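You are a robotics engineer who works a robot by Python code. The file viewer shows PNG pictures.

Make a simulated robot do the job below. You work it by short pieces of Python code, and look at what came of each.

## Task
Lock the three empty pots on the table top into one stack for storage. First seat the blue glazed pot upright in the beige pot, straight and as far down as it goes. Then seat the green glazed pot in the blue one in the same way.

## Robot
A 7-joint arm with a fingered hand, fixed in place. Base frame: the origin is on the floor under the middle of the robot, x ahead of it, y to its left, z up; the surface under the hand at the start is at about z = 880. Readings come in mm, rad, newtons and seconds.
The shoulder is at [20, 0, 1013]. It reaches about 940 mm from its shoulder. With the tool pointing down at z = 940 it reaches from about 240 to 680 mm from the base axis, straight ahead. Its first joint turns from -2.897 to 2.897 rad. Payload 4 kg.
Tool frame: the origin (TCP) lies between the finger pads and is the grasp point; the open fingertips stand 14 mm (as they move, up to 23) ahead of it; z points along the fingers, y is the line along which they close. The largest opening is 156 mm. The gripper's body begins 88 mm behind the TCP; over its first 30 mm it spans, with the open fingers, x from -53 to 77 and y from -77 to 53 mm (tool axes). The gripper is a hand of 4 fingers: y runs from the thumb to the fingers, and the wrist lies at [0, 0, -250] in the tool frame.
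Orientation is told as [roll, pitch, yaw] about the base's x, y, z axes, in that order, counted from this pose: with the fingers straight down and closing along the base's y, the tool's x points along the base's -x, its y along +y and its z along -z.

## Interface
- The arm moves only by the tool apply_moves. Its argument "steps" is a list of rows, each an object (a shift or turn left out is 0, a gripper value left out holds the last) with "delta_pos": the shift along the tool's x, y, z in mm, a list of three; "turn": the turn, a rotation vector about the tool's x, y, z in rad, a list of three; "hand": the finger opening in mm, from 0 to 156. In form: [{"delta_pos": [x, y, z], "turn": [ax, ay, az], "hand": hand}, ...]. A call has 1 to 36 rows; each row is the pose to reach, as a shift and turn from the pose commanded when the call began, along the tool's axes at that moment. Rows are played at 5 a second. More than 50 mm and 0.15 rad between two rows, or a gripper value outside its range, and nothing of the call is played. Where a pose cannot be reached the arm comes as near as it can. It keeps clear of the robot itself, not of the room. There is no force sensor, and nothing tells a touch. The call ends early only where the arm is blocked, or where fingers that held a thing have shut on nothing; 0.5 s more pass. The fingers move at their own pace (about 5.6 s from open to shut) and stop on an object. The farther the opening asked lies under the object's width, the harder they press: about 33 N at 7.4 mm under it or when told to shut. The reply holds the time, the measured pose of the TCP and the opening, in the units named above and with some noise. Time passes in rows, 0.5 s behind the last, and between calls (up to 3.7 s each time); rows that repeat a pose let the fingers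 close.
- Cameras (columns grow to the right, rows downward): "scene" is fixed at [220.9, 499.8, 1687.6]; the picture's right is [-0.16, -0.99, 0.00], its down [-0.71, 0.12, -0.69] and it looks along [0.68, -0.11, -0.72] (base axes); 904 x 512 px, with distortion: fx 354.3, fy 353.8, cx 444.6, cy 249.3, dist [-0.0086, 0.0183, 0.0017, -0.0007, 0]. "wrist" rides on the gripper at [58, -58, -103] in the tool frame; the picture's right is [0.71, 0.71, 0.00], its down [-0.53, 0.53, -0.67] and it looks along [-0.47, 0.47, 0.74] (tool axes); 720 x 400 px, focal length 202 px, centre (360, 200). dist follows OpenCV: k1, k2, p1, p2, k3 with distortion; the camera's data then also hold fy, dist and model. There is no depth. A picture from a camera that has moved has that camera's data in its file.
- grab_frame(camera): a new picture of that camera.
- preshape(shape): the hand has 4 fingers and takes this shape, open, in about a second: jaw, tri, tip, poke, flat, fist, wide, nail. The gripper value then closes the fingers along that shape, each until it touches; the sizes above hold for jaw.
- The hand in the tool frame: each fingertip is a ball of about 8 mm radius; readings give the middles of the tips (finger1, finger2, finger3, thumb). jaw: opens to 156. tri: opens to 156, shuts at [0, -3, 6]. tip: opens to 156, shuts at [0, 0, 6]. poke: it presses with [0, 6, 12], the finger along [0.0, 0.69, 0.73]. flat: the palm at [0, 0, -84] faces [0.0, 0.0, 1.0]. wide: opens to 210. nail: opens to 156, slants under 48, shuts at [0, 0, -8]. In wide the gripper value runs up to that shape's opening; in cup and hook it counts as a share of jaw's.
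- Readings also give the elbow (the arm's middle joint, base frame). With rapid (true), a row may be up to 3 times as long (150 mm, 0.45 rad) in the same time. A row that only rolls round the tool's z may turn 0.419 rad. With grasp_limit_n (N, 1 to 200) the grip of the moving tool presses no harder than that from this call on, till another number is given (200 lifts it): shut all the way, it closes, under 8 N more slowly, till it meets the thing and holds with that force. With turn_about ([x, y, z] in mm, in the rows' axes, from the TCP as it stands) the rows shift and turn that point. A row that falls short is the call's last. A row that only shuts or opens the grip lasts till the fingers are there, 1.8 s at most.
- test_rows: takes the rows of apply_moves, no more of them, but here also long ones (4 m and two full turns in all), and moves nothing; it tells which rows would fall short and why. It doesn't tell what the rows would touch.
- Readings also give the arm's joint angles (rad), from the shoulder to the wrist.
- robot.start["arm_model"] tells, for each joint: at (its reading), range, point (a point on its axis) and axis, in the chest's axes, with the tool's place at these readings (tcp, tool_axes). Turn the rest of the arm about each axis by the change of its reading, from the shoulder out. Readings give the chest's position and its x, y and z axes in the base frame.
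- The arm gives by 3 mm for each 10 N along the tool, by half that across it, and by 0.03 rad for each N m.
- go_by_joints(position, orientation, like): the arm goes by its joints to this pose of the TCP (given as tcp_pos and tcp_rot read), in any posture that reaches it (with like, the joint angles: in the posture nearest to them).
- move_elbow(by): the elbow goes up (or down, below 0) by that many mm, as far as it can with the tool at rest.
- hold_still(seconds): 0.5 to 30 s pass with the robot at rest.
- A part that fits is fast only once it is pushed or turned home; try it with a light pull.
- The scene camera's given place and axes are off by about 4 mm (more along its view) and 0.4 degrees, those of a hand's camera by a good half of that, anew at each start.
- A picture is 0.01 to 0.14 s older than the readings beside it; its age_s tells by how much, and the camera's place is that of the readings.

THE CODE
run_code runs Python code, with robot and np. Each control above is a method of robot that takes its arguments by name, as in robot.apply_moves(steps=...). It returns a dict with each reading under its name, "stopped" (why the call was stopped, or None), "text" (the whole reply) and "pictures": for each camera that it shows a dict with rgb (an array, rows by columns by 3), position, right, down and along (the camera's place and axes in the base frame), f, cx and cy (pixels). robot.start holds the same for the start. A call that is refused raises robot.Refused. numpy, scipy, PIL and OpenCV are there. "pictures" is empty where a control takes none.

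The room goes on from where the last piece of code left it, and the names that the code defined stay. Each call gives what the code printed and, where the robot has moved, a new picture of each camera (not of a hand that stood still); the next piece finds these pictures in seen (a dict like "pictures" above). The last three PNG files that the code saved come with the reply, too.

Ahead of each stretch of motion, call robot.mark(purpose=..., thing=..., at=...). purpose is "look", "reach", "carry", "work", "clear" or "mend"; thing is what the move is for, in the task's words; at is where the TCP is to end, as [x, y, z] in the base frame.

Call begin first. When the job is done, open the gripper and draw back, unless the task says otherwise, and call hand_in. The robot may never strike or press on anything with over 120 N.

Request:
begin()

```text
The code runs in /workdir/runs/start0.
time_s: 0.0
tcp_pos: [450.8, -105.7, 1160.1]
tcp_rot: [-0.001, -0.002, -0.002]
grip_width: 155.9
shape: jaw
fingertips: [[86.0, -0.4, 6.3], [-0.4, 86.1, 6.5], [-86.3, -0.1, 6.2], [0.2, -86.3, 6.3]]
joint angles: [-1.888, -0.635, -1.447, 1.302, 2.48, -1.857, 1.824]
elbow: [113.9, -168.9, 1275.9]
chest position: [0.1, 1.1, 1013.1]
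chest axes: [[1.0, -0.0002, 0.0], [0.0002, 1.0, 0.0], [0.0, 0.0, 1.0]]
at 0 s; pictures: scene, wrist
```

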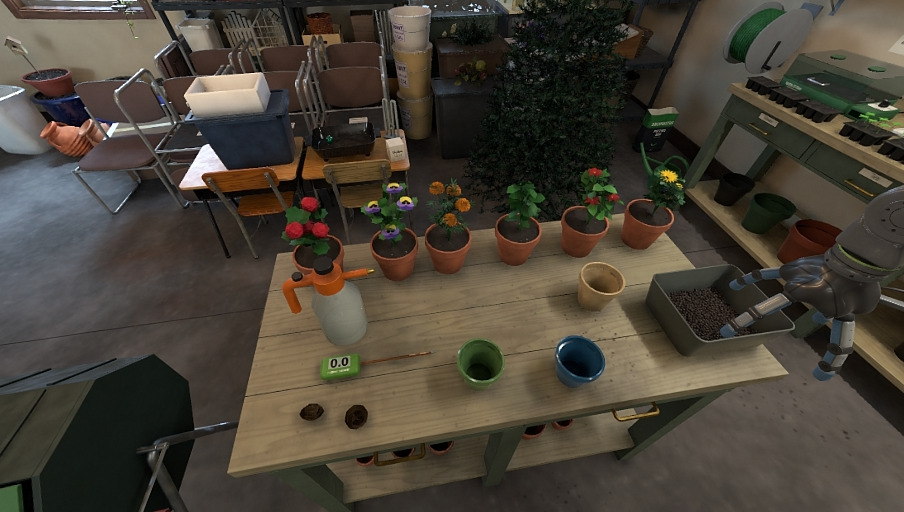

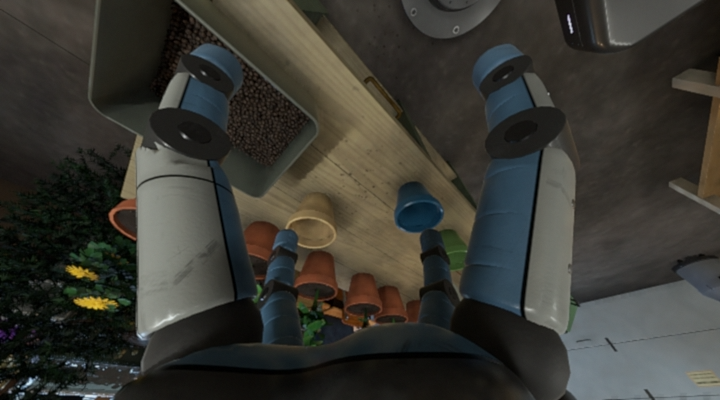

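```python
import cv2
from PIL import Image
s=robot.start
print(s.keys())
for k,v in s.items():
    if k not in('pictures',): print(k,v)
for c,p in s['pictures'].items():
    print(c,{k:(v if k!='rgb' else v.shape) for k,v in p.items()})
def crop(p,box,sc,name):
    im=Image.fromarray(p['rgb']).crop(box)
    im=im.resize((im.width*sc,im.height*sc),Image.BICUBIC); im.save(name)
crop(s['pictures']['scene'],(440,245,650,405),6,'a.png')
crop(s['pictures']['wrist'],(270,165,490,285),6,'b.png')
```

```text
dict_keys(['stopped', 'text', 'time_s', 'tcp_pos', 'tcp_rot', 'grip_width', 'shape', 'fingertips', 'joint angles', 'elbow', 'chest position', 'chest axes', 'pictures', 'arm_model'])
stopped None
text time_s: 0.0
tcp_pos: [450.8, -105.7, 1160.1]
tcp_rot: [-0.001, -0.002, -0.002]
grip_width: 155.9
shape: jaw
fingertips: [[86.0, -0.4, 6.3], [-0.4, 86.1, 6.5], [-86.3, -0.1, 6.2], [0.2, -86.3, 6.3]]
joint angles: [-1.888, -0.635, -1.447, 1.302, 2.48, -1.857, 1.824]
elbow: [113.9, -168.9, 1275.9]
chest position: [0.1, 1.1, 1013.1]
chest axes: [[1.0, -0.0002, 0.0], [0.0002, 1.0, 0.0], [0.0, 0.0, 1.0]]
time_s 0.0
tcp_pos [450.8, -105.7, 1160.1]
tcp_rot [-0.001, -0.002, -0.002]
grip_width 155.9
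shape jaw
fingertips [[86.0, -0.4, 6.3], [-0.4, 86.1, 6.5], [-86.3, -0.1, 6.2], [0.2, -86.3, 6.3]]
joint angles [-1.888, -0.635, -1.447, 1.302, 2.48, -1.857, 1.824]
elbow [113.9, -168.9, 1275.9]
chest position [0.1, 1.1, 1013.1]
chest axes [[1.0, -0.0002, 0.0], [0.0002, 1.0, 0.0], [0.0, 0.0, 1.0]]
arm_model {'at': [-1.88775, -0.63547, -1.44758, 1.30202, 2.47976, -1.8579, 1.82369], 'range': [[-2.86234, 2.86234], [-1.46608, 2.05949], [-2.56563, 2.56563], [0.03491, 2.56563], [-2.86234, 2.86234], [-2.00713, 0.95993], [-3.00197, 3.00197]], 'point': [[20.0, 0.0, -164.7], [20.0, 0.0, 0.0], [38.1, -55.1, 78.6], [114.2, -168.7, 264.8], [220.1, -165.1, 326.1], [450.1, -105.8, 396.5], [450.2, -105.8, 326.5]], 'axis': [[0.0, 0.0, -1.0], [-0.9502, -0.3116, 0.0], [0.185, -0.564, 0.8048], [-0.3657, 0.7206, 0.5891], [0.9285, 0.239, 0.2841], [0.2492, -0.9684, 0.0002], [0.001, 0.0001, -1.0]], 'slides': [False, False, False, False, False, False, False], 'tcp': [450.4, -105.8, 146.2], 'tool_axes': [[-1.0, 0.001, -0.001], [0.001, 1.0, 0.0001], [0.001, 0.0001, -1.0]]}
scene {'position': array([ 220.9,  499.8, 1687.6]), 'right': array([-0.1595, -0.9872,  0.    ]), 'down': array([-0.712 ,  0.1151, -0.6927]), 'along': array([ 0.6838, -0.1105, -0.7212]), 'f': 354.3, 'cx': 444.6, 'cy': 249.3, 'fy': 353.8, 'dist': array([-0.0086,  0.0183,  0.0017, -0.0007,  0.    ]), 'model': 'radial', 'age_s': 0.117, 'rgb': (512, 904, 3)}
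wrist {'position': array([ 392.3, -164.2, 1262.4]), 'right': array([-0.7065,  0.7077,  0.0009]), 'down': array([0.5268, 0.5251, 0.6684]), 'along': array([ 0.4726,  0.4727, -0.7438]), 'f': 201.8, 'cx': 360.0, 'cy': 200.0, 'age_s': 0.107, 'rgb': (400, 720, 3)}
at 0 s; pictures: a.png, b.png
```

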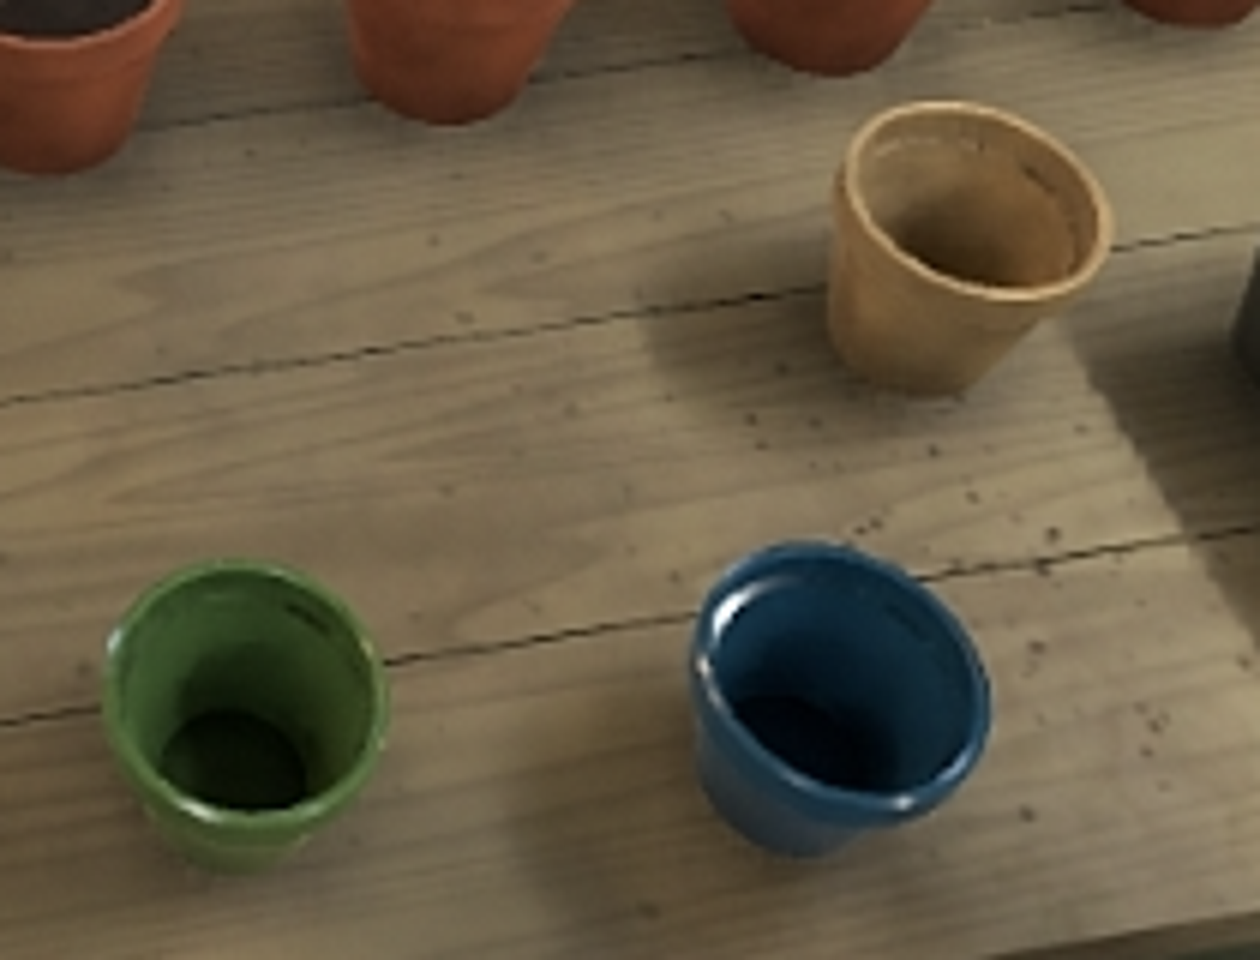

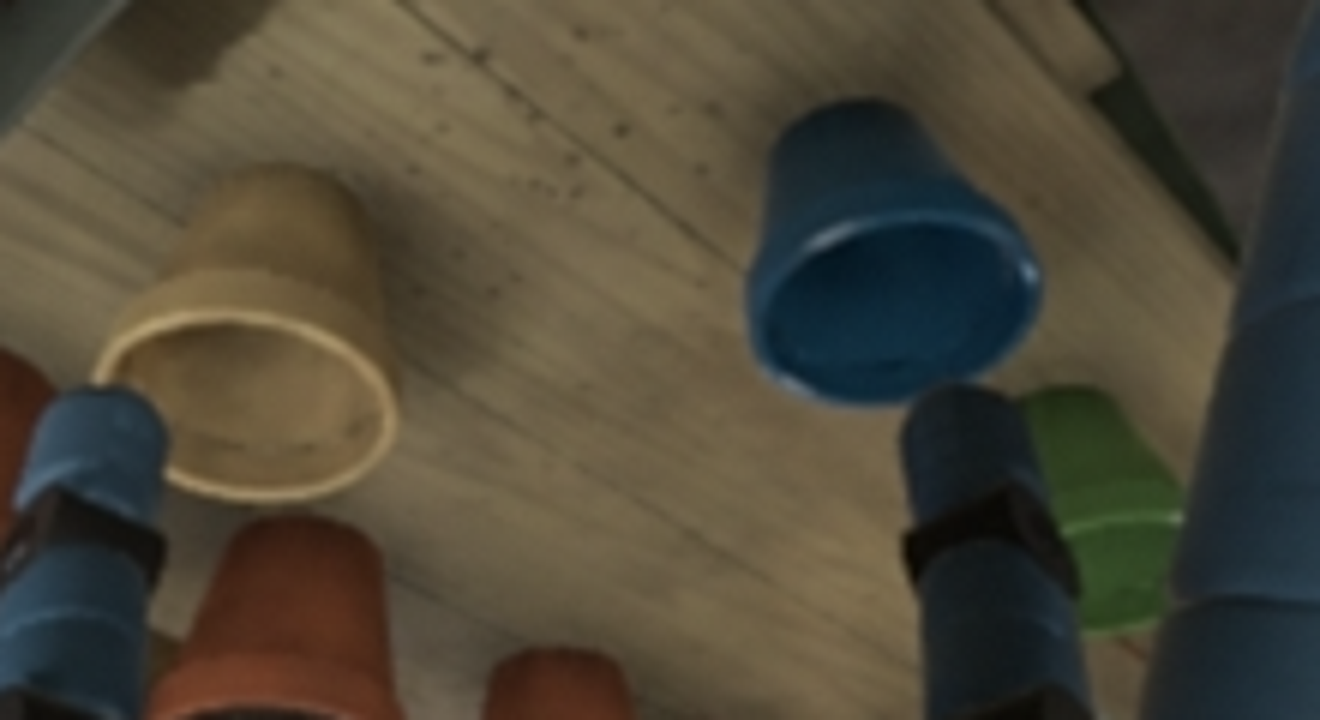

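```python
from scipy.optimize import least_squares
from scipy.spatial.transform import Rotation as Rot
def proj(p,P):
    P=np.atleast_2d(P)-p['position']
    x=P@p['right']/(P@p['along']); y=P@p['down']/(P@p['along'])
    if 'dist' in p:
        k1,k2,p1,p2,k3=p['dist']; r2=x*x+y*y; g=1+k1*r2+k2*r2**2+k3*r2**3
        x,y=x*g+2*p1*x*y+p2*(r2+2*x*x), y*g+p1*(r2+2*y*y)+2*p2*x*y
    return np.c_[p['f']*x+p['cx'],p.get('fy',p['f'])*y+p['cy']]
def ray(p,uv):
    uv=np.atleast_2d(np.array(uv,float))
    K=np.array([[p['f'],0,p['cx']],[0,p.get('fy',p['f']),p['cy']],[0,0,1]])
    n=cv2.undistortPoints(uv.reshape(-1,1,2),K,np.array(p.get('dist',np.zeros(5)),float)).reshape(-1,2)
    d=n[:,:1]*p['right']+n[:,1:]*p['down']+p['along']
    return d/np.linalg.norm(d,axis=1,keepdims=True)
def onz(p,uv,z):
    d=ray(p,uv); return p['position']+d*((z-p['position'][2])/d[:,2:3])
def avg(cam,n=8):
    fr=[robot.grab_frame(camera=cam)['pictures'][cam] for _ in range(n)]
    p=dict(fr[0]); p['rgb']=np.mean([f['rgb'].astype(float) for f in fr],0).round().astype(np.uint8)
    for k in('position','right','down','along'): p[k]=np.mean([f[k] for f in fr],0)
    return p
S0=avg('scene'); W0=avg('wrist')
print(W0['position'],S0['position'])
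def crop(p,box,sc,name,gam=1.0,curves=()):
    a=(255*(p['rgb']/255.)**gam).astype(np.uint8)
    im=Image.fromarray(a).crop(box)
    a=np.array(im.resize((im.width*sc,im.height*sc),Image.LANCZOS))
    for c in curves:
        for u,v in c:
            cv2.circle(a,(int(round((u-box[0]+.5)*sc-.5)),int(round((v-box[1]+.5)*sc-.5))),1,(255,0,0),-1)
    Image.fromarray(a).save(name)
crop(S0,(565,250,635,320),14,'a.png',.8)
crop(S0,(545,325,615,395),14,'b.png',.6)
crop(S0,(445,330,515,400),14,'c.png',.6)
```

```text
[ 392.3 -164.2 1262.4] [ 220.9  499.8 1687.6]
at 0 s; pictures: a.png, b.png, c.png
```

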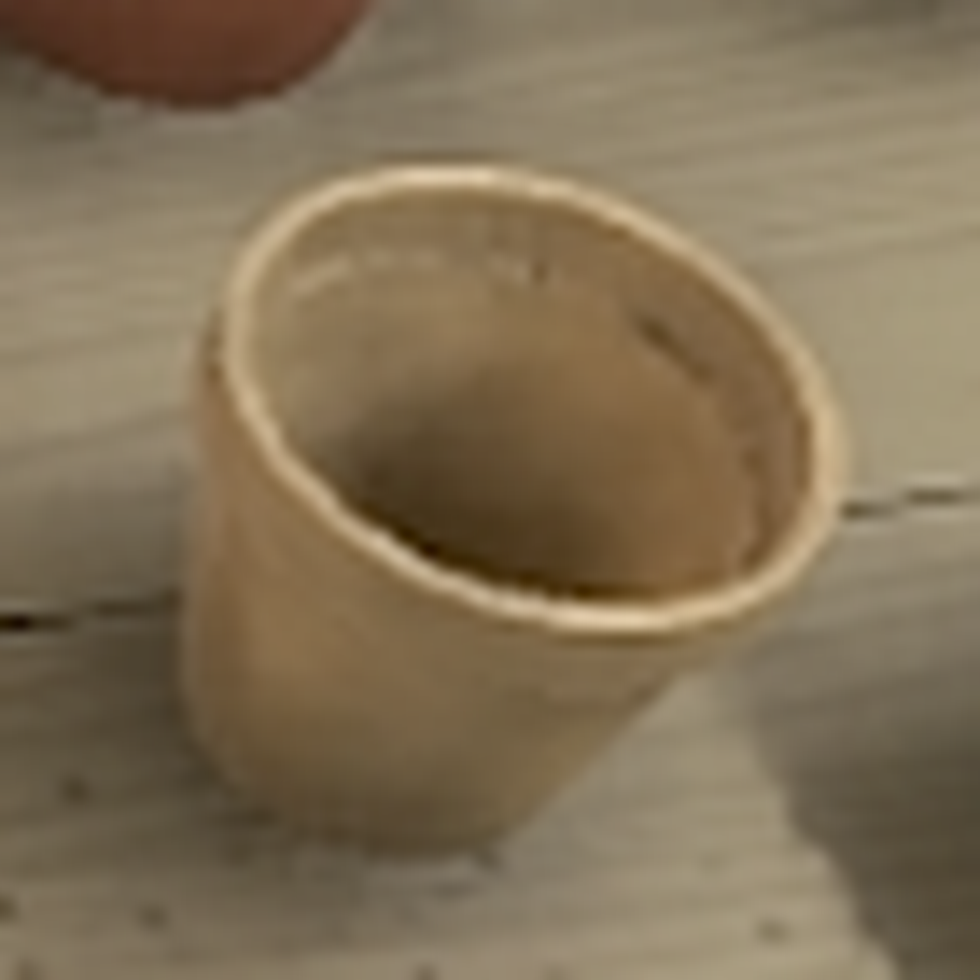

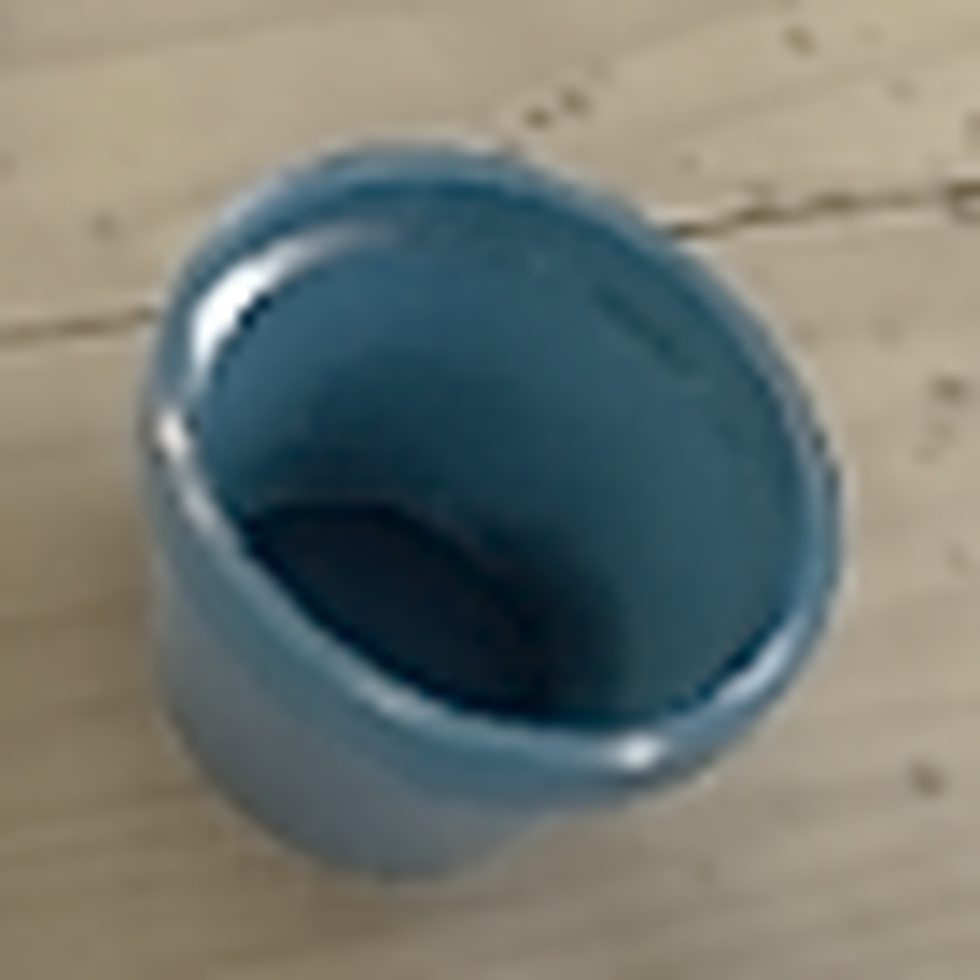

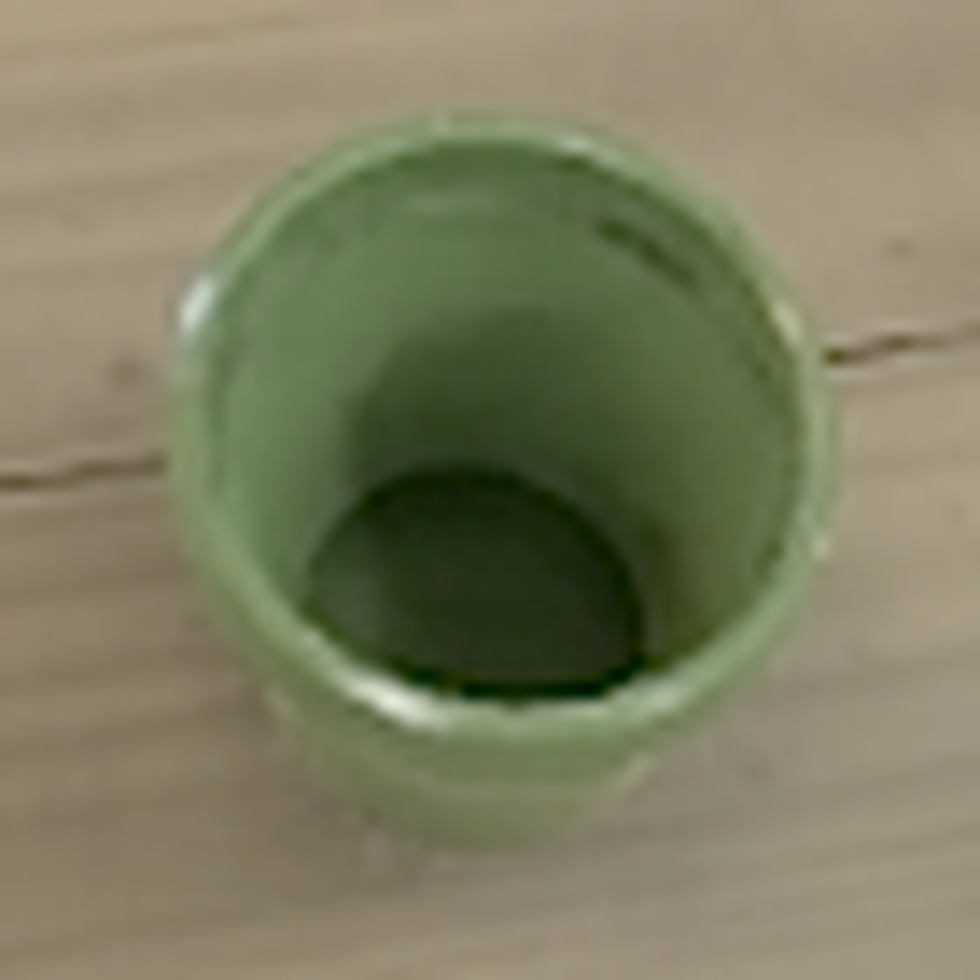

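```python
crop(W0,(275,185,345,255),14,'a.png',.7)
crop(W0,(385,172,455,242),14,'b.png',.6)
```

```text
at 0 s; pictures: a.png, b.png
```

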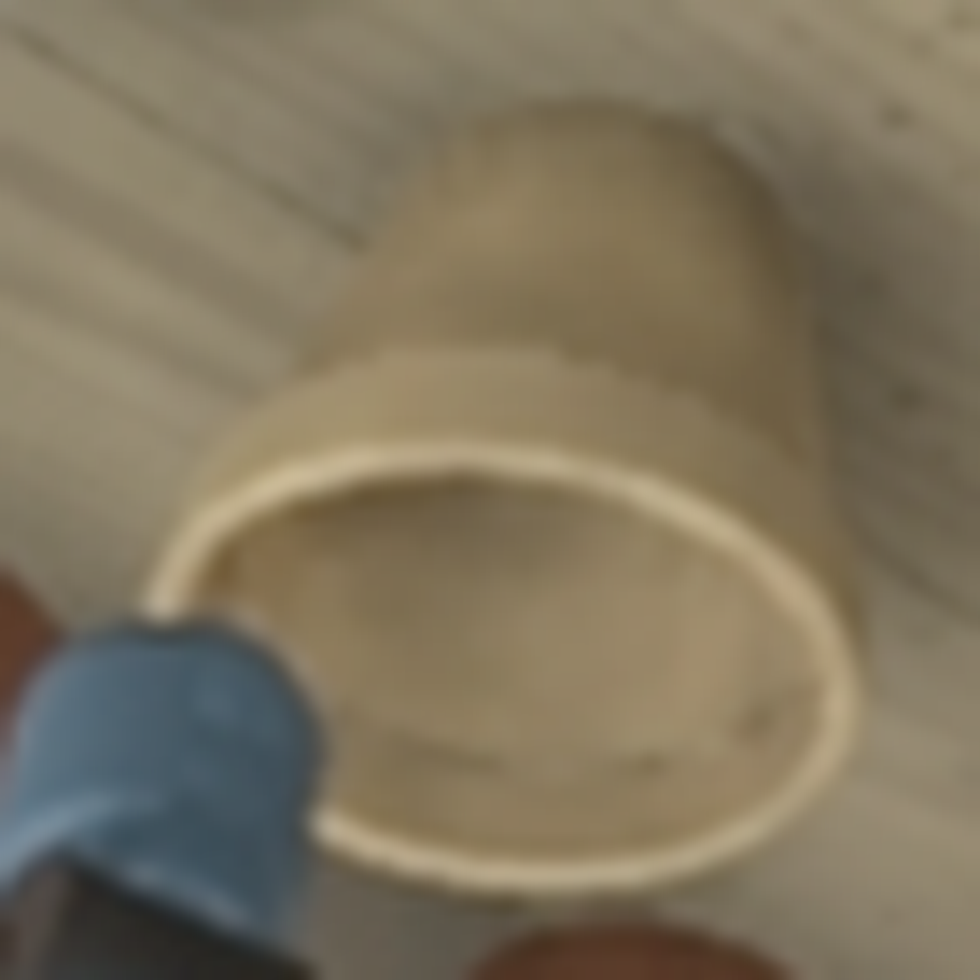

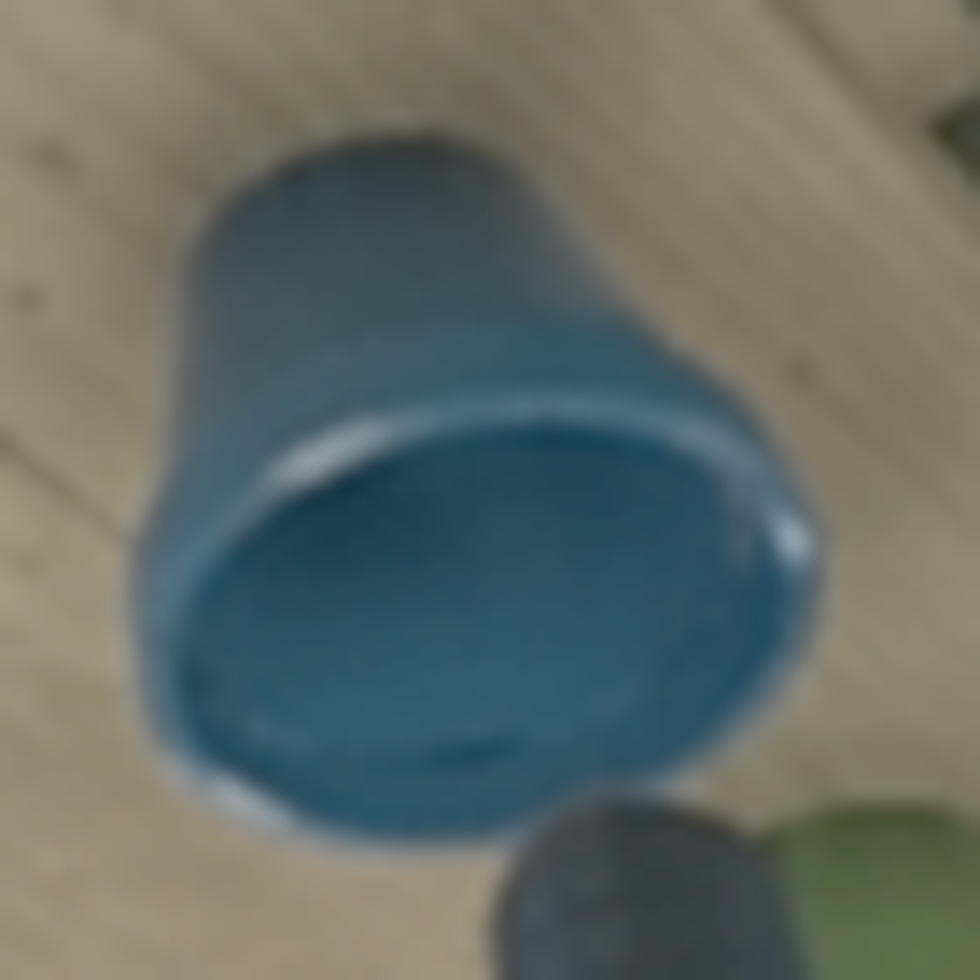

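```python
def px(pts,box,sc): return np.array(pts,float)/sc+np.array(box[:2])
be_s=px([(450,175),(340,195),(260,275),(235,350),(275,460),(380,545),(500,603),(620,622),(740,598),(815,530),(828,450),(780,345),(690,255),(570,193)],(565,250),14)
be_w=px([(160,605),(215,520),(320,470),(450,452),(600,475),(720,525),(810,605),(843,700),(800,795),(700,858),(560,880),(430,865),(330,828)],(275,185),14)
bl_s=px([(420,162),(300,190),(205,285),(168,430),(215,545),(300,635),(400,705),(520,745),(640,750),(770,675),(822,540),(790,410),(700,275),(560,190)],(545,325),14)
bl_w=px([(540,408),(420,418),(320,455),(210,540),(162,660),(185,755),(250,808),(400,845),(700,765),(785,655),(800,550),(745,465),(660,422)],(385,172),14)
gr_s=px([(480,128),(350,160),(240,245),(195,320),(185,450),(225,560),(310,645),(400,700),(530,720),(660,700),(770,610),(822,460),(790,320),(700,210),(580,142)],(445,330),14)
def fitc(obs,x0,zfix=None,rfix=None):
    def res(x):
        z=x[2] if zfix is None else zfix; r=x[3] if rfix is None else rfix
        return np.concatenate([np.linalg.norm(onz(p,uv,z)[:,:2]-x[:2],axis=1)-r for p,uv in obs])
    r=least_squares(res,x0); return r.x.round(1),np.std(r.fun).round(2)
print('beige',fitc([(S0,be_s),(W0,be_w)],[700,0,980,55]))
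print('blue',fitc([(S0,bl_s),(W0,bl_w)],[530,150,980,55]))
for z in(970,980,990,1000):
    print(z)
    for n,p,u in(('be_s',S0,be_s),('be_w',W0,be_w),('bl_s',S0,bl_s),('bl_w',W0,bl_w),('gr_s',S0,gr_s)):
        c=onz(p,u,z).mean(0);print('  ',n,fitc([(p,u)],[c[0],c[1],z,55],zfix=z))
beb_s=px([(190,700),(230,785),(310,838),(410,858),(490,845)],(565,250),14)
beb_w=px([(430,160),(500,115),(590,97),(690,120),(760,175)],(275,185),14)
blb_s=px([(165,700),(220,795),(310,860),(400,885),(480,870)],(545,325),14)
blb_w=px([(195,240),(260,175),(340,138),(420,130),(500,150)],(385,172),14)
grb_s=px([(330,770),(400,830),(490,853),(570,838)],(445,330),14)
print(fitc([(S0,beb_s),(W0,beb_w)],[700,0,880,35],zfix=880),fitc([(S0,blb_s),(W0,blb_w)],[530,150,880,35],zfix=880))
```

```text
beige (array([722.3,   7.3, 980.9,  52.9]), np.float64(2.9))
blue (array([531. , 148.6, 967.7,  49.1]), np.float64(3.04))
970
   be_s (array([733.6,  -1.4, 970.6,  53.1]), np.float64(0.86))
   be_w (array([730.8,  15.7, 969.5,  55. ]), np.float64(0.31))
   bl_s (array([534.2, 150.1, 970. ,  49. ]), np.float64(0.75))
   bl_w (array([ 525.9,  146.1, 2081.5,   48.3]), np.float64(0.63))
   gr_s (array([562.3, 365.2, 970. ,  49. ]), np.float64(0.45))
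980
   be_s (array([726.4,   5.6, 980. ,  52.4]), np.float64(0.85))
   be_w (array([719.2,   9.6, 970.7,  53.1]), np.float64(0.3))
   bl_s (array([529.8, 154.9, 980. ,  48.3]), np.float64(0.74))
   bl_w (array([521.3, 135.5, 984.3,  46.7]), np.float64(0.61))
   gr_s (array([557.6, 367.1, 979.7,  48.3]), np.float64(0.44))
990
   be_s (array([719.3,  12.6, 990. ,  51.6]), np.float64(0.84))
   be_w (array([707.6,   3.4, 988.2,  51.2]), np.float64(0.29))
   bl_s (array([525.4, 159.8, 990. ,  47.6]), np.float64(0.73))
   bl_w (array([ 516.7,  124.9, 4357.3,   45. ]), np.float64(0.59))
   gr_s (array([ 552.8,  369. , -204.4,   47.6]), np.float64(0.44))
1000
   be_s (array([ 712.1,   19.6, 1000. ,   50.9]), np.float64(0.83))
   be_w (array([696. ,  -2.7, 997.6,  49.3]), np.float64(0.28))
   bl_s (array([ 521.1,  164.7, 1000. ,   46.9]), np.float64(0.72))
   bl_w (array([ 512.2,  114.3, 1000. ,   43.4]), np.float64(0.57))
   gr_s (array([548.1, 370.9, 997.7,  46.9]), np.float64(0.43))
(array([ 720.7,    6.7, -244.8,   34. ]), np.float64(3.15)) (array([530.4, 147.6, 880. ,  31.4]), np.float64(2.49))
at 0 s; pictures: none, as the robot has not moved
```

```python
R0=np.diag([-1.,1,-1])
def RR(rpy): return Rot.from_euler('xyz',rpy).as_matrix()@R0
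cmdP=np.array([450.6,-105.8,1159.7]); cmdR=RR([0,-0.001,-0.001])
def row(P,R,hand=None):
    d={'delta_pos':(cmdR.T@(np.array(P)-cmdP)).tolist(),'turn':Rot.from_matrix(cmdR.T@R).as_rotvec().tolist()}
    if hand is not None: d['hand']=float(hand)
    return d
for t in (0,15,20,24,28):
    R=RR([0,-np.radians(t),0]); off=R@np.array([0,0,14])
    pts=[(530,149,1040),(530,149,960),(530,149,1080),(722,8,1080),(722,8,975),(722,8,1050),(560,365,1040),(560,365,960),(560,365,1100),(722,8,1105),(722,8,1000)]
    r=robot.test_rows(steps=[row(np.array(p)-off,R) for p in pts])
    print(t,r['text'])
crop(S0,(700,180,904,400),5,'a.png',.7)
```

```text
0 would fall short: row 4, 5, 6, 7, 8, 9, 10, 11 (row 4: joint 1, 6 at its end (1 is at the shoulder); short by 155.0 mm and 0.0 rad; no clear posture reaches the last pose from here; it does with the tool turned by [0.0, -0.524, 0.0] rad about the base axes)
fingertips at the last pose, as now bent (base frame): [[636.0, 8.0, 1008.0], [722.0, 94.0, 1008.0], [808.0, 8.0, 1008.0], [722.0, -78.0, 1008.0]]
15 would fall short: row 4, 5, 6, 7, 8, 9, 10, 11 (row 4: joint 1 at its end (1 is at the shoulder); short by 37.0 mm and 0.0 rad; another posture of the arm reaches the last pose)
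fingertips at the last pose, as now bent (base frame): [[637.0, 8.0, 985.0], [720.0, 94.0, 1008.0], [803.0, 8.0, 1030.0], [720.0, -78.0, 1007.0]]
20 would fall short: row 7, 8, 9, 10 (row 7: joint 1 at its end (1 is at the shoulder); short by 171.0 mm and 0.0 rad; another posture of the arm reaches the last pose)
fingertips at the last pose, as now bent (base frame): [[638.0, 8.0, 978.0], [719.0, 94.0, 1007.0], [800.0, 8.0, 1037.0], [719.0, -78.0, 1007.0]]
24 would fall short: row 7, 8, 9, 10 (row 7: joint 1 at its end (1 is at the shoulder); short by 139.0 mm and 0.0 rad; another posture of the arm reaches the last pose)
fingertips at the last pose, as now bent (base frame): [[640.0, 8.0, 972.0], [718.0, 94.0, 1007.0], [797.0, 8.0, 1042.0], [719.0, -78.0, 1007.0]]
28 would fall short: row 7, 8, 9, 10 (row 7: joint 1 at its end (1 is at the shoulder); short by 116.0 mm and 0.0 rad; another posture of the arm reaches the last pose)
fingertips at the last pose, as now bent (base frame): [[642.0, 8.0, 966.0], [718.0, 94.0, 1007.0], [794.0, 8.0, 1047.0], [718.0, -78.0, 1007.0]]
at 0 s; pictures: scene, wrist, a.png
```

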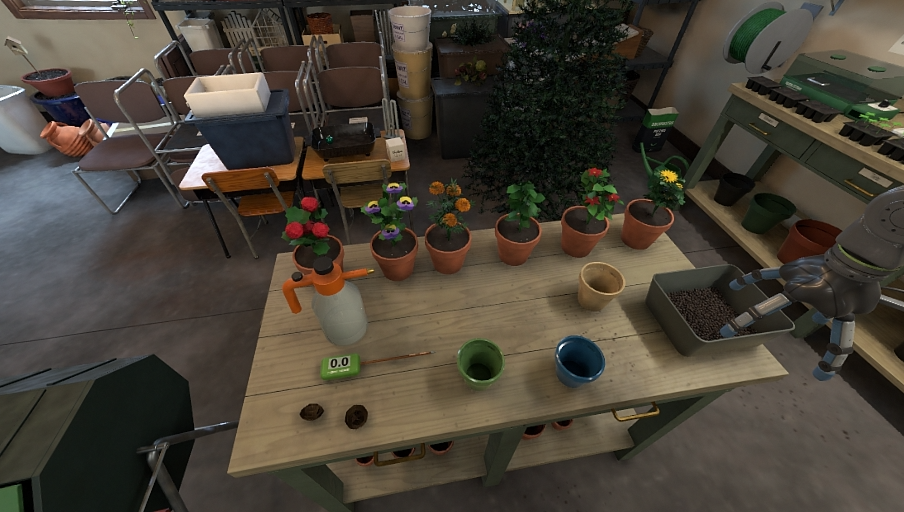

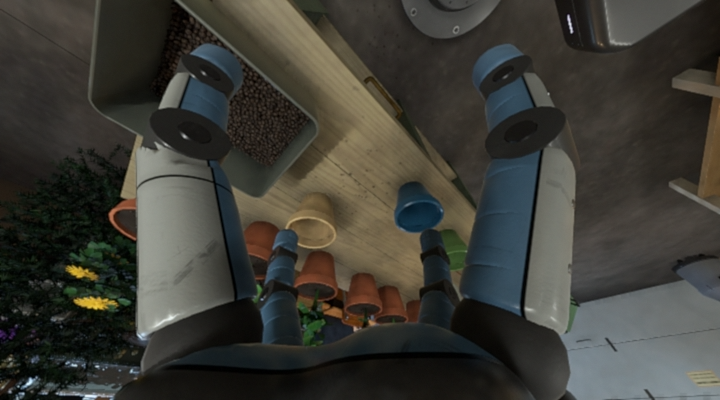

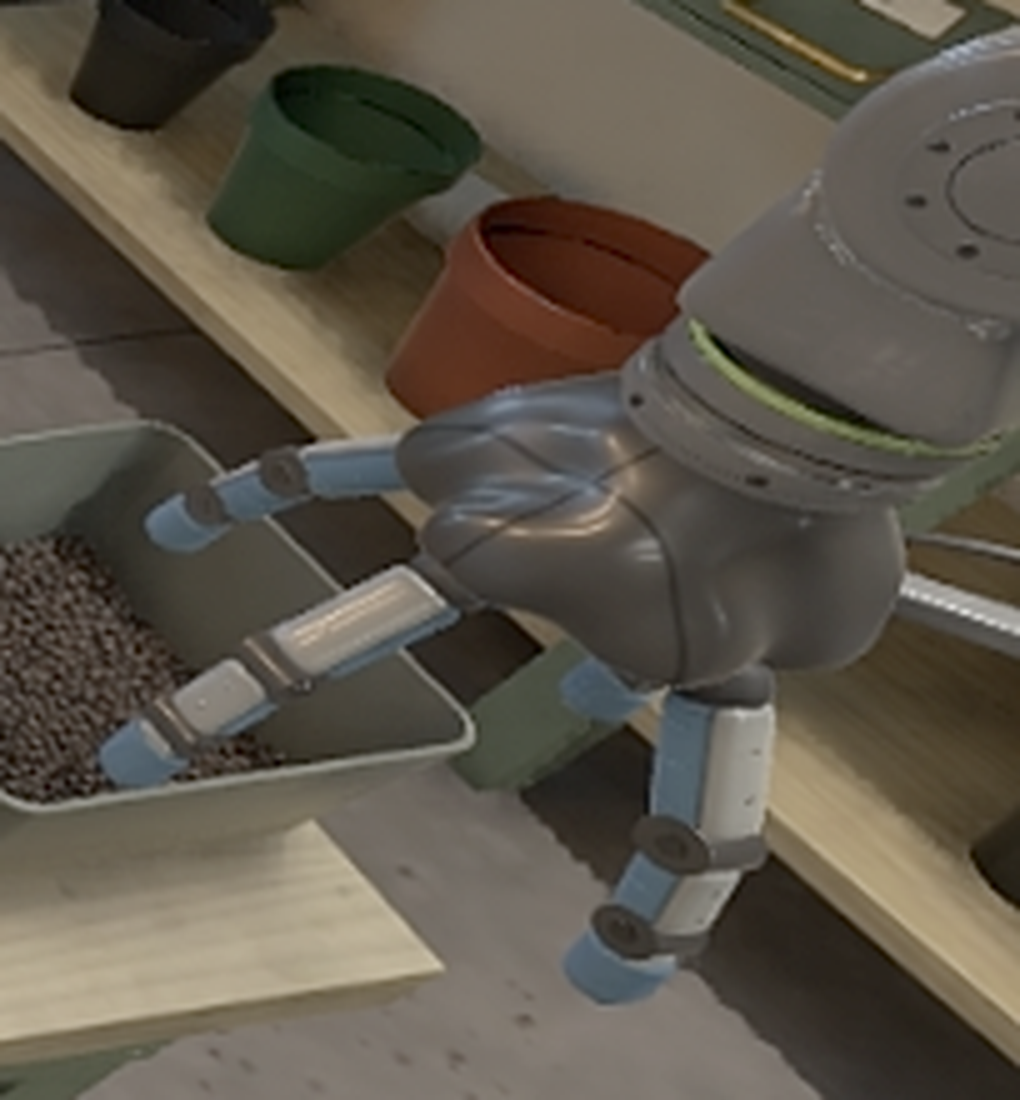

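```python
am=robot.start['arm_model']; q0=np.array(am['at']); rng=np.array(am['range']); CH=np.array([0,0,1013.])
def fk(q,full=False):
    R=np.eye(3); t=np.zeros(3); pts=[]
    for i in range(7):
        a=np.array(am['axis'][i]); a=a/np.linalg.norm(a); p=np.array(am['point'][i])
        pts.append(R@p+t+CH)
        Ri=Rot.from_rotvec(a*(q[i]-q0[i])).as_matrix()
        t=t+R@(p-Ri@p); R=R@Ri
    P=R@np.array(am['tcp'])+t+CH; Rt=R@np.array(am['tool_axes']).T
    return (P,Rt,pts) if full else (P,Rt)
def ik(P,R,qi,w=0.5):
    def res(q):
        p,r=fk(q); return np.r_[p-P,300*Rot.from_matrix(r.T@R).as_rotvec(),w*(q-qi)]
    s=least_squares(res,np.clip(qi,rng[:,0]+1e-3,rng[:,1]-1e-3),bounds=(rng[:,0],rng[:,1]))
    return s.x,np.linalg.norm(s.fun[:6])
Rg=RR([0,-np.radians(24),0])
rs=np.random.RandomState(0)
out=[]
for i in range(60):
    q,e=ik(np.array([505,149,1050]),Rg,rs.uniform(rng[:,0],rng[:,1]))
    if e<1: out.append(q)
out.sort(key=lambda q:q[0])
for q in out: print(q.round(2),fk(q,True)[2][3].round())
```

```text
[-2.6  -1.45 -0.95  1.79  1.41 -2.01  2.72] [ 310. -140. 1074.]
[-2.39 -1.09 -1.18  1.79  1.75 -1.64  2.72] [ 249. -167. 1177.]
[-2.25 -0.14 -1.79  1.79  2.76 -0.96  2.17] [  83.  -19. 1334.]
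[-2.25 -0.15 -1.78  1.79 -0.39  0.96 -0.97] [  83.  -20. 1334.]
[-2.2  -0.2  -1.7   1.79  2.68 -0.98  2.23] [  90.  -34. 1331.]
[-2.19 -0.52 -1.46  1.79  2.29 -1.16  2.49] [ 142. -107. 1298.]
[-2.18 -0.24 -1.65  1.79  2.63 -1.    2.27] [  96.  -44. 1329.]
[-1.72  0.34 -1.58  1.8  -2.82 -0.94  1.65] [  41.  114. 1320.]
[-1.71  0.29 -1.54  1.79  0.24  0.93 -1.44] [  43.   98. 1325.]
[-1.71  0.39 -1.61  1.79  0.39  0.96 -1.55] [  39.  127. 1315.]
[-1.71  0.39 -1.61  1.79  0.39  0.96 -1.55] [  39.  127. 1315.]
[-1.61  0.8  -1.82  1.8  -2.24 -1.19  1.25] [  47.  229. 1246.]
[-1.51  1.05 -1.94  1.8  -2.   -1.38  1.13] [  70.  273. 1188.]
[-1.4   1.27 -2.07  1.8  -1.78 -1.6   1.06] [ 105.  296. 1125.]
[-1.13  1.64 -2.36  1.8  -1.41 -2.01  1.05] [ 184.  284. 1018.]
[-0.78  0.04 -0.42  1.79 -0.16  0.92 -1.13] [  64.   23. 1337.]
[-0.54  0.04 -0.17  1.79 -0.18  0.92 -1.12] [  66.   20. 1337.]
[ 0.03  0.04  0.41  1.79 -0.21  0.93 -1.1 ] [  68.   13. 1337.]
[ 0.16  0.04  0.54  1.79 -0.22  0.93 -1.09] [  69.   12. 1337.]
[ 0.25  0.05  0.64  1.79 -0.23  0.93 -1.09] [  69.   10. 1337.]
[ 0.39  0.05  0.79  1.79 -0.24  0.93 -1.08] [  70.    8. 1337.]
[ 0.54  1.45  2.19  1.79  1.41 -2.01  2.72] [ 310. -140. 1074.]
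[ 0.64  0.07  1.05  1.79  2.86 -0.94  2.09] [  73.    0. 1336.]
[ 0.64  0.07  1.05  1.79  2.86 -0.94  2.09] [  73.    0. 1336.]
[ 0.64  0.07  1.05  1.79  2.86 -0.94  2.09] [  73.    0. 1336.]
[ 0.68  0.08  1.1   1.79  2.85 -0.94  2.1 ] [ 7.400e+01 -1.000e+00  1.336e+03]
[ 0.78  1.03  1.93  1.79  1.81 -1.58  2.71] [ 238. -166. 1193.]
[ 0.85  0.85  1.84  1.79  1.96 -1.42  2.66] [ 205. -156. 1234.]
[ 0.85  0.85  1.84  1.79  1.96 -1.42  2.66] [ 204. -155. 1235.]
[ 0.89  0.15  1.36  1.79 -0.39  0.96 -0.97] [  83.  -20. 1334.]
[ 0.92  0.17  1.4   1.79  2.72 -0.97  2.2 ] [  86.  -27. 1333.]
[ 0.95  0.22  1.47  1.79  2.65 -0.99  2.25] [  93.  -39. 1330.]
[ 0.95  0.5   1.67  1.79  2.31 -1.14  2.48] [ 139. -103. 1301.]
[ 0.97  0.25  1.51  1.79  2.6  -1.    2.28] [  98.  -48. 1328.]
[ 0.97  0.33  1.57  1.79  2.51 -1.04  2.35] [ 110.  -66. 1321.]
[ 1.43 -0.32  1.58  1.79 -2.86 -0.94  1.68] [  42.  106. 1322.]
[ 1.43 -0.39  1.53  1.79  0.39  0.96 -1.55] [  39.  127. 1315.]
[ 1.43 -0.39  1.53  1.79  0.39  0.96 -1.55] [  39.  127. 1315.]
[ 1.64 -1.07  1.19  1.79 -1.97 -1.41  1.12] [  74.  277. 1180.]
[ 1.67 -1.14  1.15  1.79 -1.91 -1.47  1.09] [  83.  284. 1163.]
[ 1.78 -1.34  1.03  1.79 -1.72 -1.67  1.04] [ 117.  299. 1107.]
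[ 1.79 -1.36  1.02  1.79 -1.71 -1.68  1.04] [ 120.  299. 1102.]
at 0 s; pictures: none, as the robot has not moved
```

```python
Rg=RR([0,-np.radians(24),0]); zt=Rg[:,2]
Ppre=np.array([530,149,960])-zt*(10+75)
print(Ppre)
for qi in ([0.95,0.22,1.47,1.79,2.65,-0.99,2.25],[0.97,0.33,1.57,1.79,2.51,-1.04,2.35],[0.95,0.5,1.67,1.79,2.31,-1.14,2.48]):
    q,e=ik(Ppre,Rg,np.array(qi)); print(q.round(2),e)
    for s_ in np.linspace(0,1,9):
        P,R,pts=fk(q0+(q-q0)*s_,True); print('   ',P.round(),R[:,2].round(2),pts[3].round())
    for p in [(530,149,960),(530,149,1080),(722,8,1080),(722,8,975),(690,8,1060),(620,200,1060),(530,365,1040),(560,365,960),(560,365,1100),(722,8,1105),(722,8,1000)]:
        q,e=ik(np.array(p)-10*zt,Rg,q); print('      ',p,q.round(2),round(e,1))
```

```text
[ 495.42738534  149.         1037.6513639 ]
[ 1.04  0.19  1.54  1.85  2.67 -0.95  2.25] 0.000842672311848501
    [ 450. -106. 1159.] [ 0.  0. -1.] [ 114. -169. 1278.]
    [ 424.  -91. 1240.] [ 0.27 -0.05 -0.96] [  45. -151. 1303.]
    [ 405.  -47. 1291.] [ 0.45 -0.16 -0.88] [  -2. -110. 1321.]
    [ 409.   12. 1297.] [ 0.53 -0.26 -0.81] [ -21.  -59. 1333.]
    [ 434.   65. 1260.] [ 0.55 -0.32 -0.77] [ -13.  -13. 1339.]
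    [ 465.  100. 1192.] [ 0.52 -0.33 -0.79] [  15.   15. 1340.]
    [ 488.  120. 1117.] [ 0.46 -0.28 -0.84] [  49.   19. 1339.]
    [ 496.  134. 1059.] [ 0.41 -0.17 -0.9 ] [ 7.600e+01 -1.000e+00  1.336e+03]
    [ 495.  149. 1038.] [ 0.41 -0.   -0.91] [  84.  -36. 1332.]
       (530, 149, 960) [ 0.71  0.39  1.25  1.88  2.39 -0.87  2.44] 0.0
       (530, 149, 1080) [ 0.83  0.33  1.43  1.63  2.55 -1.14  2.27] 0.0
       (722, 8, 1080) [ 0.38  0.88  1.09  0.75  2.25 -1.4   1.86] 0.0
       (722, 8, 975) [ 0.52  0.9   1.07  1.09  2.22 -1.14  1.99] 0.0
       (690, 8, 1060) [ 0.56  0.77  1.15  1.07  2.29 -1.27  1.95] 0.0
       (620, 200, 1060) [ 0.3   0.66  1.14  1.25  2.26 -1.28  2.35] 0.0
       (530, 365, 1040) [-0.09  0.68  1.09  1.24  2.17 -1.36  2.7 ] 0.0
       (560, 365, 960) [-0.1   0.79  1.02  1.29  2.09 -1.22  2.75] 0.0
       (560, 365, 1100) [-0.22  0.75  1.06  0.9   2.14 -1.53  2.54] 0.0
       (722, 8, 1105) [ 0.31  0.9   1.11  0.6   2.21 -1.49  1.81] 0.0
       (722, 8, 1000) [ 0.51  0.9   1.11  1.03  2.21 -1.2   1.97] 0.0
[ 1.03  0.32  1.62  1.85  2.51 -1.01  2.37] 0.00041699774215541975
    [ 450. -106. 1159.] [ 0.  0. -1.] [ 114. -169. 1278.]
    [ 423.  -89. 1243.] [ 0.27 -0.09 -0.96] [  46. -147. 1305.]
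    [ 407.  -41. 1292.] [ 0.44 -0.22 -0.87] [   2. -100. 1324.]
    [ 415.   19. 1291.] [ 0.52 -0.34 -0.79] [ -11.  -47. 1336.]
    [ 444.   70. 1244.] [ 0.52 -0.4  -0.75] [   5.   -3. 1340.]
    [ 476.  102. 1169.] [ 0.49 -0.41 -0.77] [  39.   18. 1340.]
    [ 494.  119. 1092.] [ 0.43 -0.34 -0.84] [  76.   12. 1336.]
    [ 498.  134. 1041.] [ 0.39 -0.19 -0.9 ] [ 102.  -20. 1330.]
    [ 495.  149. 1038.] [ 0.41  0.   -0.91] [ 103.  -67. 1323.]
       (530, 149, 960) [ 0.75  0.46  1.34  1.88  2.3  -0.91  2.5 ] 0.0
       (530, 149, 1080) [ 0.86  0.41  1.53  1.63  2.44 -1.18  2.34] 0.0
       (722, 8, 1080) [ 0.4   0.91  1.19  0.75  2.16 -1.43  1.88] 0.0
       (722, 8, 975) [ 0.54  0.94  1.17  1.09  2.12 -1.18  2.02] 0.0
       (690, 8, 1060) [ 0.59  0.82  1.25  1.07  2.2  -1.31  1.98] 0.0
       (620, 200, 1060) [ 0.33  0.71  1.24  1.25  2.18 -1.32  2.38] 0.0
       (530, 365, 1040) [-0.06  0.72  1.18  1.24  2.1  -1.39  2.72] 0.0
       (560, 365, 960) [-0.06  0.83  1.1   1.29  2.02 -1.26  2.77] 0.0
       (560, 365, 1100) [-0.2   0.78  1.14  0.9   2.07 -1.55  2.55] 0.0
       (722, 8, 1105) [ 0.32  0.92  1.2   0.6   2.13 -1.51  1.82] 0.0
       (722, 8, 1000) [ 0.53  0.94  1.2   1.03  2.12 -1.24  1.99] 0.0
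[ 0.99  0.49  1.7   1.85  2.3  -1.11  2.5 ] 0.00023392981273331407
    [ 450. -106. 1159.] [ 0.  0. -1.] [ 114. -169. 1278.]
    [ 422.  -85. 1247.] [ 0.27 -0.13 -0.95] [  46. -140. 1308.]
    [ 408.  -32. 1292.] [ 0.43 -0.3  -0.85] [   8.  -87. 1329.]
    [ 421.   31. 1281.] [ 0.49 -0.44 -0.76] [   4.  -31. 1339.]
    [ 454.   80. 1222.] [ 0.48 -0.51 -0.72] [  30.   10. 1340.]
    [ 485.  107. 1136.] [ 0.44 -0.5  -0.75] [  73.   23. 1336.]
    [ 498.  122. 1058.] [ 0.39 -0.41 -0.83] [ 115.    4. 1327.]
    [ 499.  137. 1018.] [ 0.36 -0.23 -0.9 ] [ 139.  -43. 1315.]
    [ 495.  149. 1038.] [ 0.41  0.   -0.91] [ 133. -106. 1302.]
       (530, 149, 960) [ 0.8   0.59  1.46  1.88  2.15 -1.01  2.59] 0.0
       (530, 149, 1080) [ 0.85  0.54  1.64  1.63  2.29 -1.27  2.43] 0.0
       (722, 8, 1080) [ 0.42  0.95  1.32  0.75  2.04 -1.46  1.9 ] 0.0
       (722, 8, 975) [ 0.57  1.01  1.29  1.09  2.   -1.23  2.05] 0.0
       (690, 8, 1060) [ 0.62  0.89  1.38  1.07  2.08 -1.36  2.02] 0.0
       (620, 200, 1060) [ 0.36  0.78  1.36  1.25  2.07 -1.38  2.42] 0.0
       (530, 365, 1040) [-0.03  0.79  1.29  1.24  2.01 -1.45  2.75] 0.0
       (560, 365, 960) [-0.03  0.9   1.21  1.29  1.92 -1.32  2.79] 0.0
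       (560, 365, 1100) [-0.17  0.82  1.25  0.9   1.98 -1.59  2.57] 0.0
       (722, 8, 1105) [ 0.34  0.95  1.31  0.6   2.02 -1.53  1.84] 0.0
       (722, 8, 1000) [ 0.55  1.    1.31  1.03  2.01 -1.28  2.02] 0.0
at 0 s; pictures: none, as the robot has not moved
```

```python
print(onz(S0,[(585,218),(518,228),(648,212),(585,235)],985).round())
q,e=ik(Ppre,Rg,np.array([0.97,0.28,1.53,1.79,2.57,-1.02,2.3]))
robot.mark(purpose='reach',thing='blue glazed pot',at=[526,149,969])
r=robot.preshape(shape='tip'); print(r['text'])
r=robot.go_by_joints(position=Ppre.tolist(),orientation=[0,-float(np.radians(24)),0],like=q.tolist()); print(r['text'])
cmdP=Ppre.copy(); cmdR=Rg.copy()
```

```text
[[ 949.  -46.  985.]
 [ 938.  167.  985.]
 [ 945. -250.  985.]
 [ 879.  -14.  985.]]
time_s: 0.9
tcp_pos: [450.8, -105.6, 1160.1]
tcp_rot: [-0.001, -0.002, -0.002]
grip_width: 156.0
shape: tip
fingertips: [[111.8, -0.7, -8.6], [-0.4, 86.1, 6.5], [-111.8, 0.3, -9.3], [0.2, -86.3, 6.3]]
joint angles: [-1.888, -0.635, -1.447, 1.302, 2.48, -1.857, 1.824]
elbow: [113.9, -168.9, 1275.9]
chest position: [0.1, 1.1, 1013.1]
chest axes: [[1.0, 0.0, 0.0], [0.0, 1.0, 0.0], [0.0, 0.0, 1.0]]
time_s: 8.1
tcp_pos: [495.5, 147.5, 1037.7]
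tcp_rot: [-0.003, -0.42, 0.004]
grip_width: 155.6
shape: tip
fingertips: [[115.0, 0.1, -12.0], [-0.4, 86.1, 6.5], [-115.2, -0.4, -11.8], [0.2, -86.3, 6.3]]
joint angles: [1.042, 0.258, 1.587, 1.854, 2.583, -0.974, 2.311]
elbow: [94.0, -54.0, 1329.1]
chest position: [0.1, 1.1, 1013.1]
chest axes: [[1.0, 0.0, 0.0], [0.0, 1.0, 0.0], [0.0, 0.0, 1.0]]
at 8 s; pictures: scene, wrist
```

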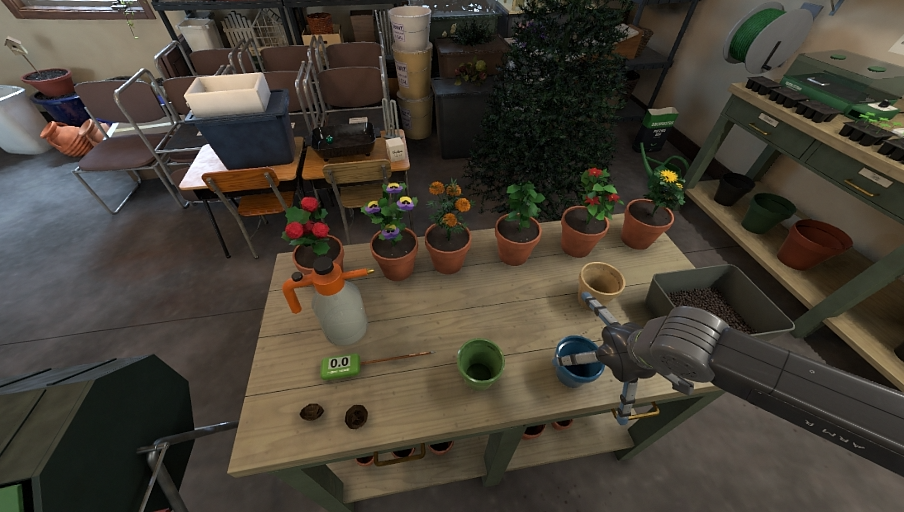

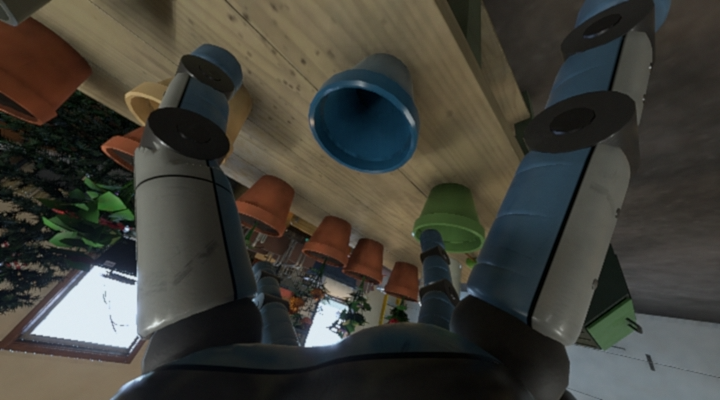

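```python
W1=avg('wrist'); S1=avg('scene')
print({k:v for k,v in W1.items() if k!='rgb'})
print(robot.grab_frame(camera='wrist')['text'])
crop(W1,(295,45,430,180),8,'a.png',.6)
crop(W1,(400,170,500,270),10,'b.png',.6)
crop(W1,(115,60,265,160),8,'c.png',.7)
pts=[(530,149,960),(530,149,1080),(722,8,1080),(722,8,975),(690,8,1060),(530,365,1040),(560,365,960),(560,365,1100),(722,8,1105),(722,8,1000)]
print(robot.test_rows(steps=[row(np.array(p)-10*zt,Rg) for p in pts])['text'])
```

```text
{'position': array([ 401.6,   91.2, 1106.6]), 'right': array([-0.6472,  0.7048, -0.2904]), 'down': array([0.2067, 0.529 , 0.8231]), 'along': array([ 0.7338,  0.4726, -0.4881]), 'f': 201.8, 'cx': 360.0, 'cy': 200.0, 'age_s': 0.108}
taken
every row is in reach
fingertips at the last pose, as now bent (base frame): [[608.0, 8.0, 973.0], [720.0, 94.0, 1004.0], [818.0, 8.0, 1067.0], [720.0, -78.0, 1004.0]]
at 8 s; pictures: scene, wrist, a.png, b.png, c.png
```

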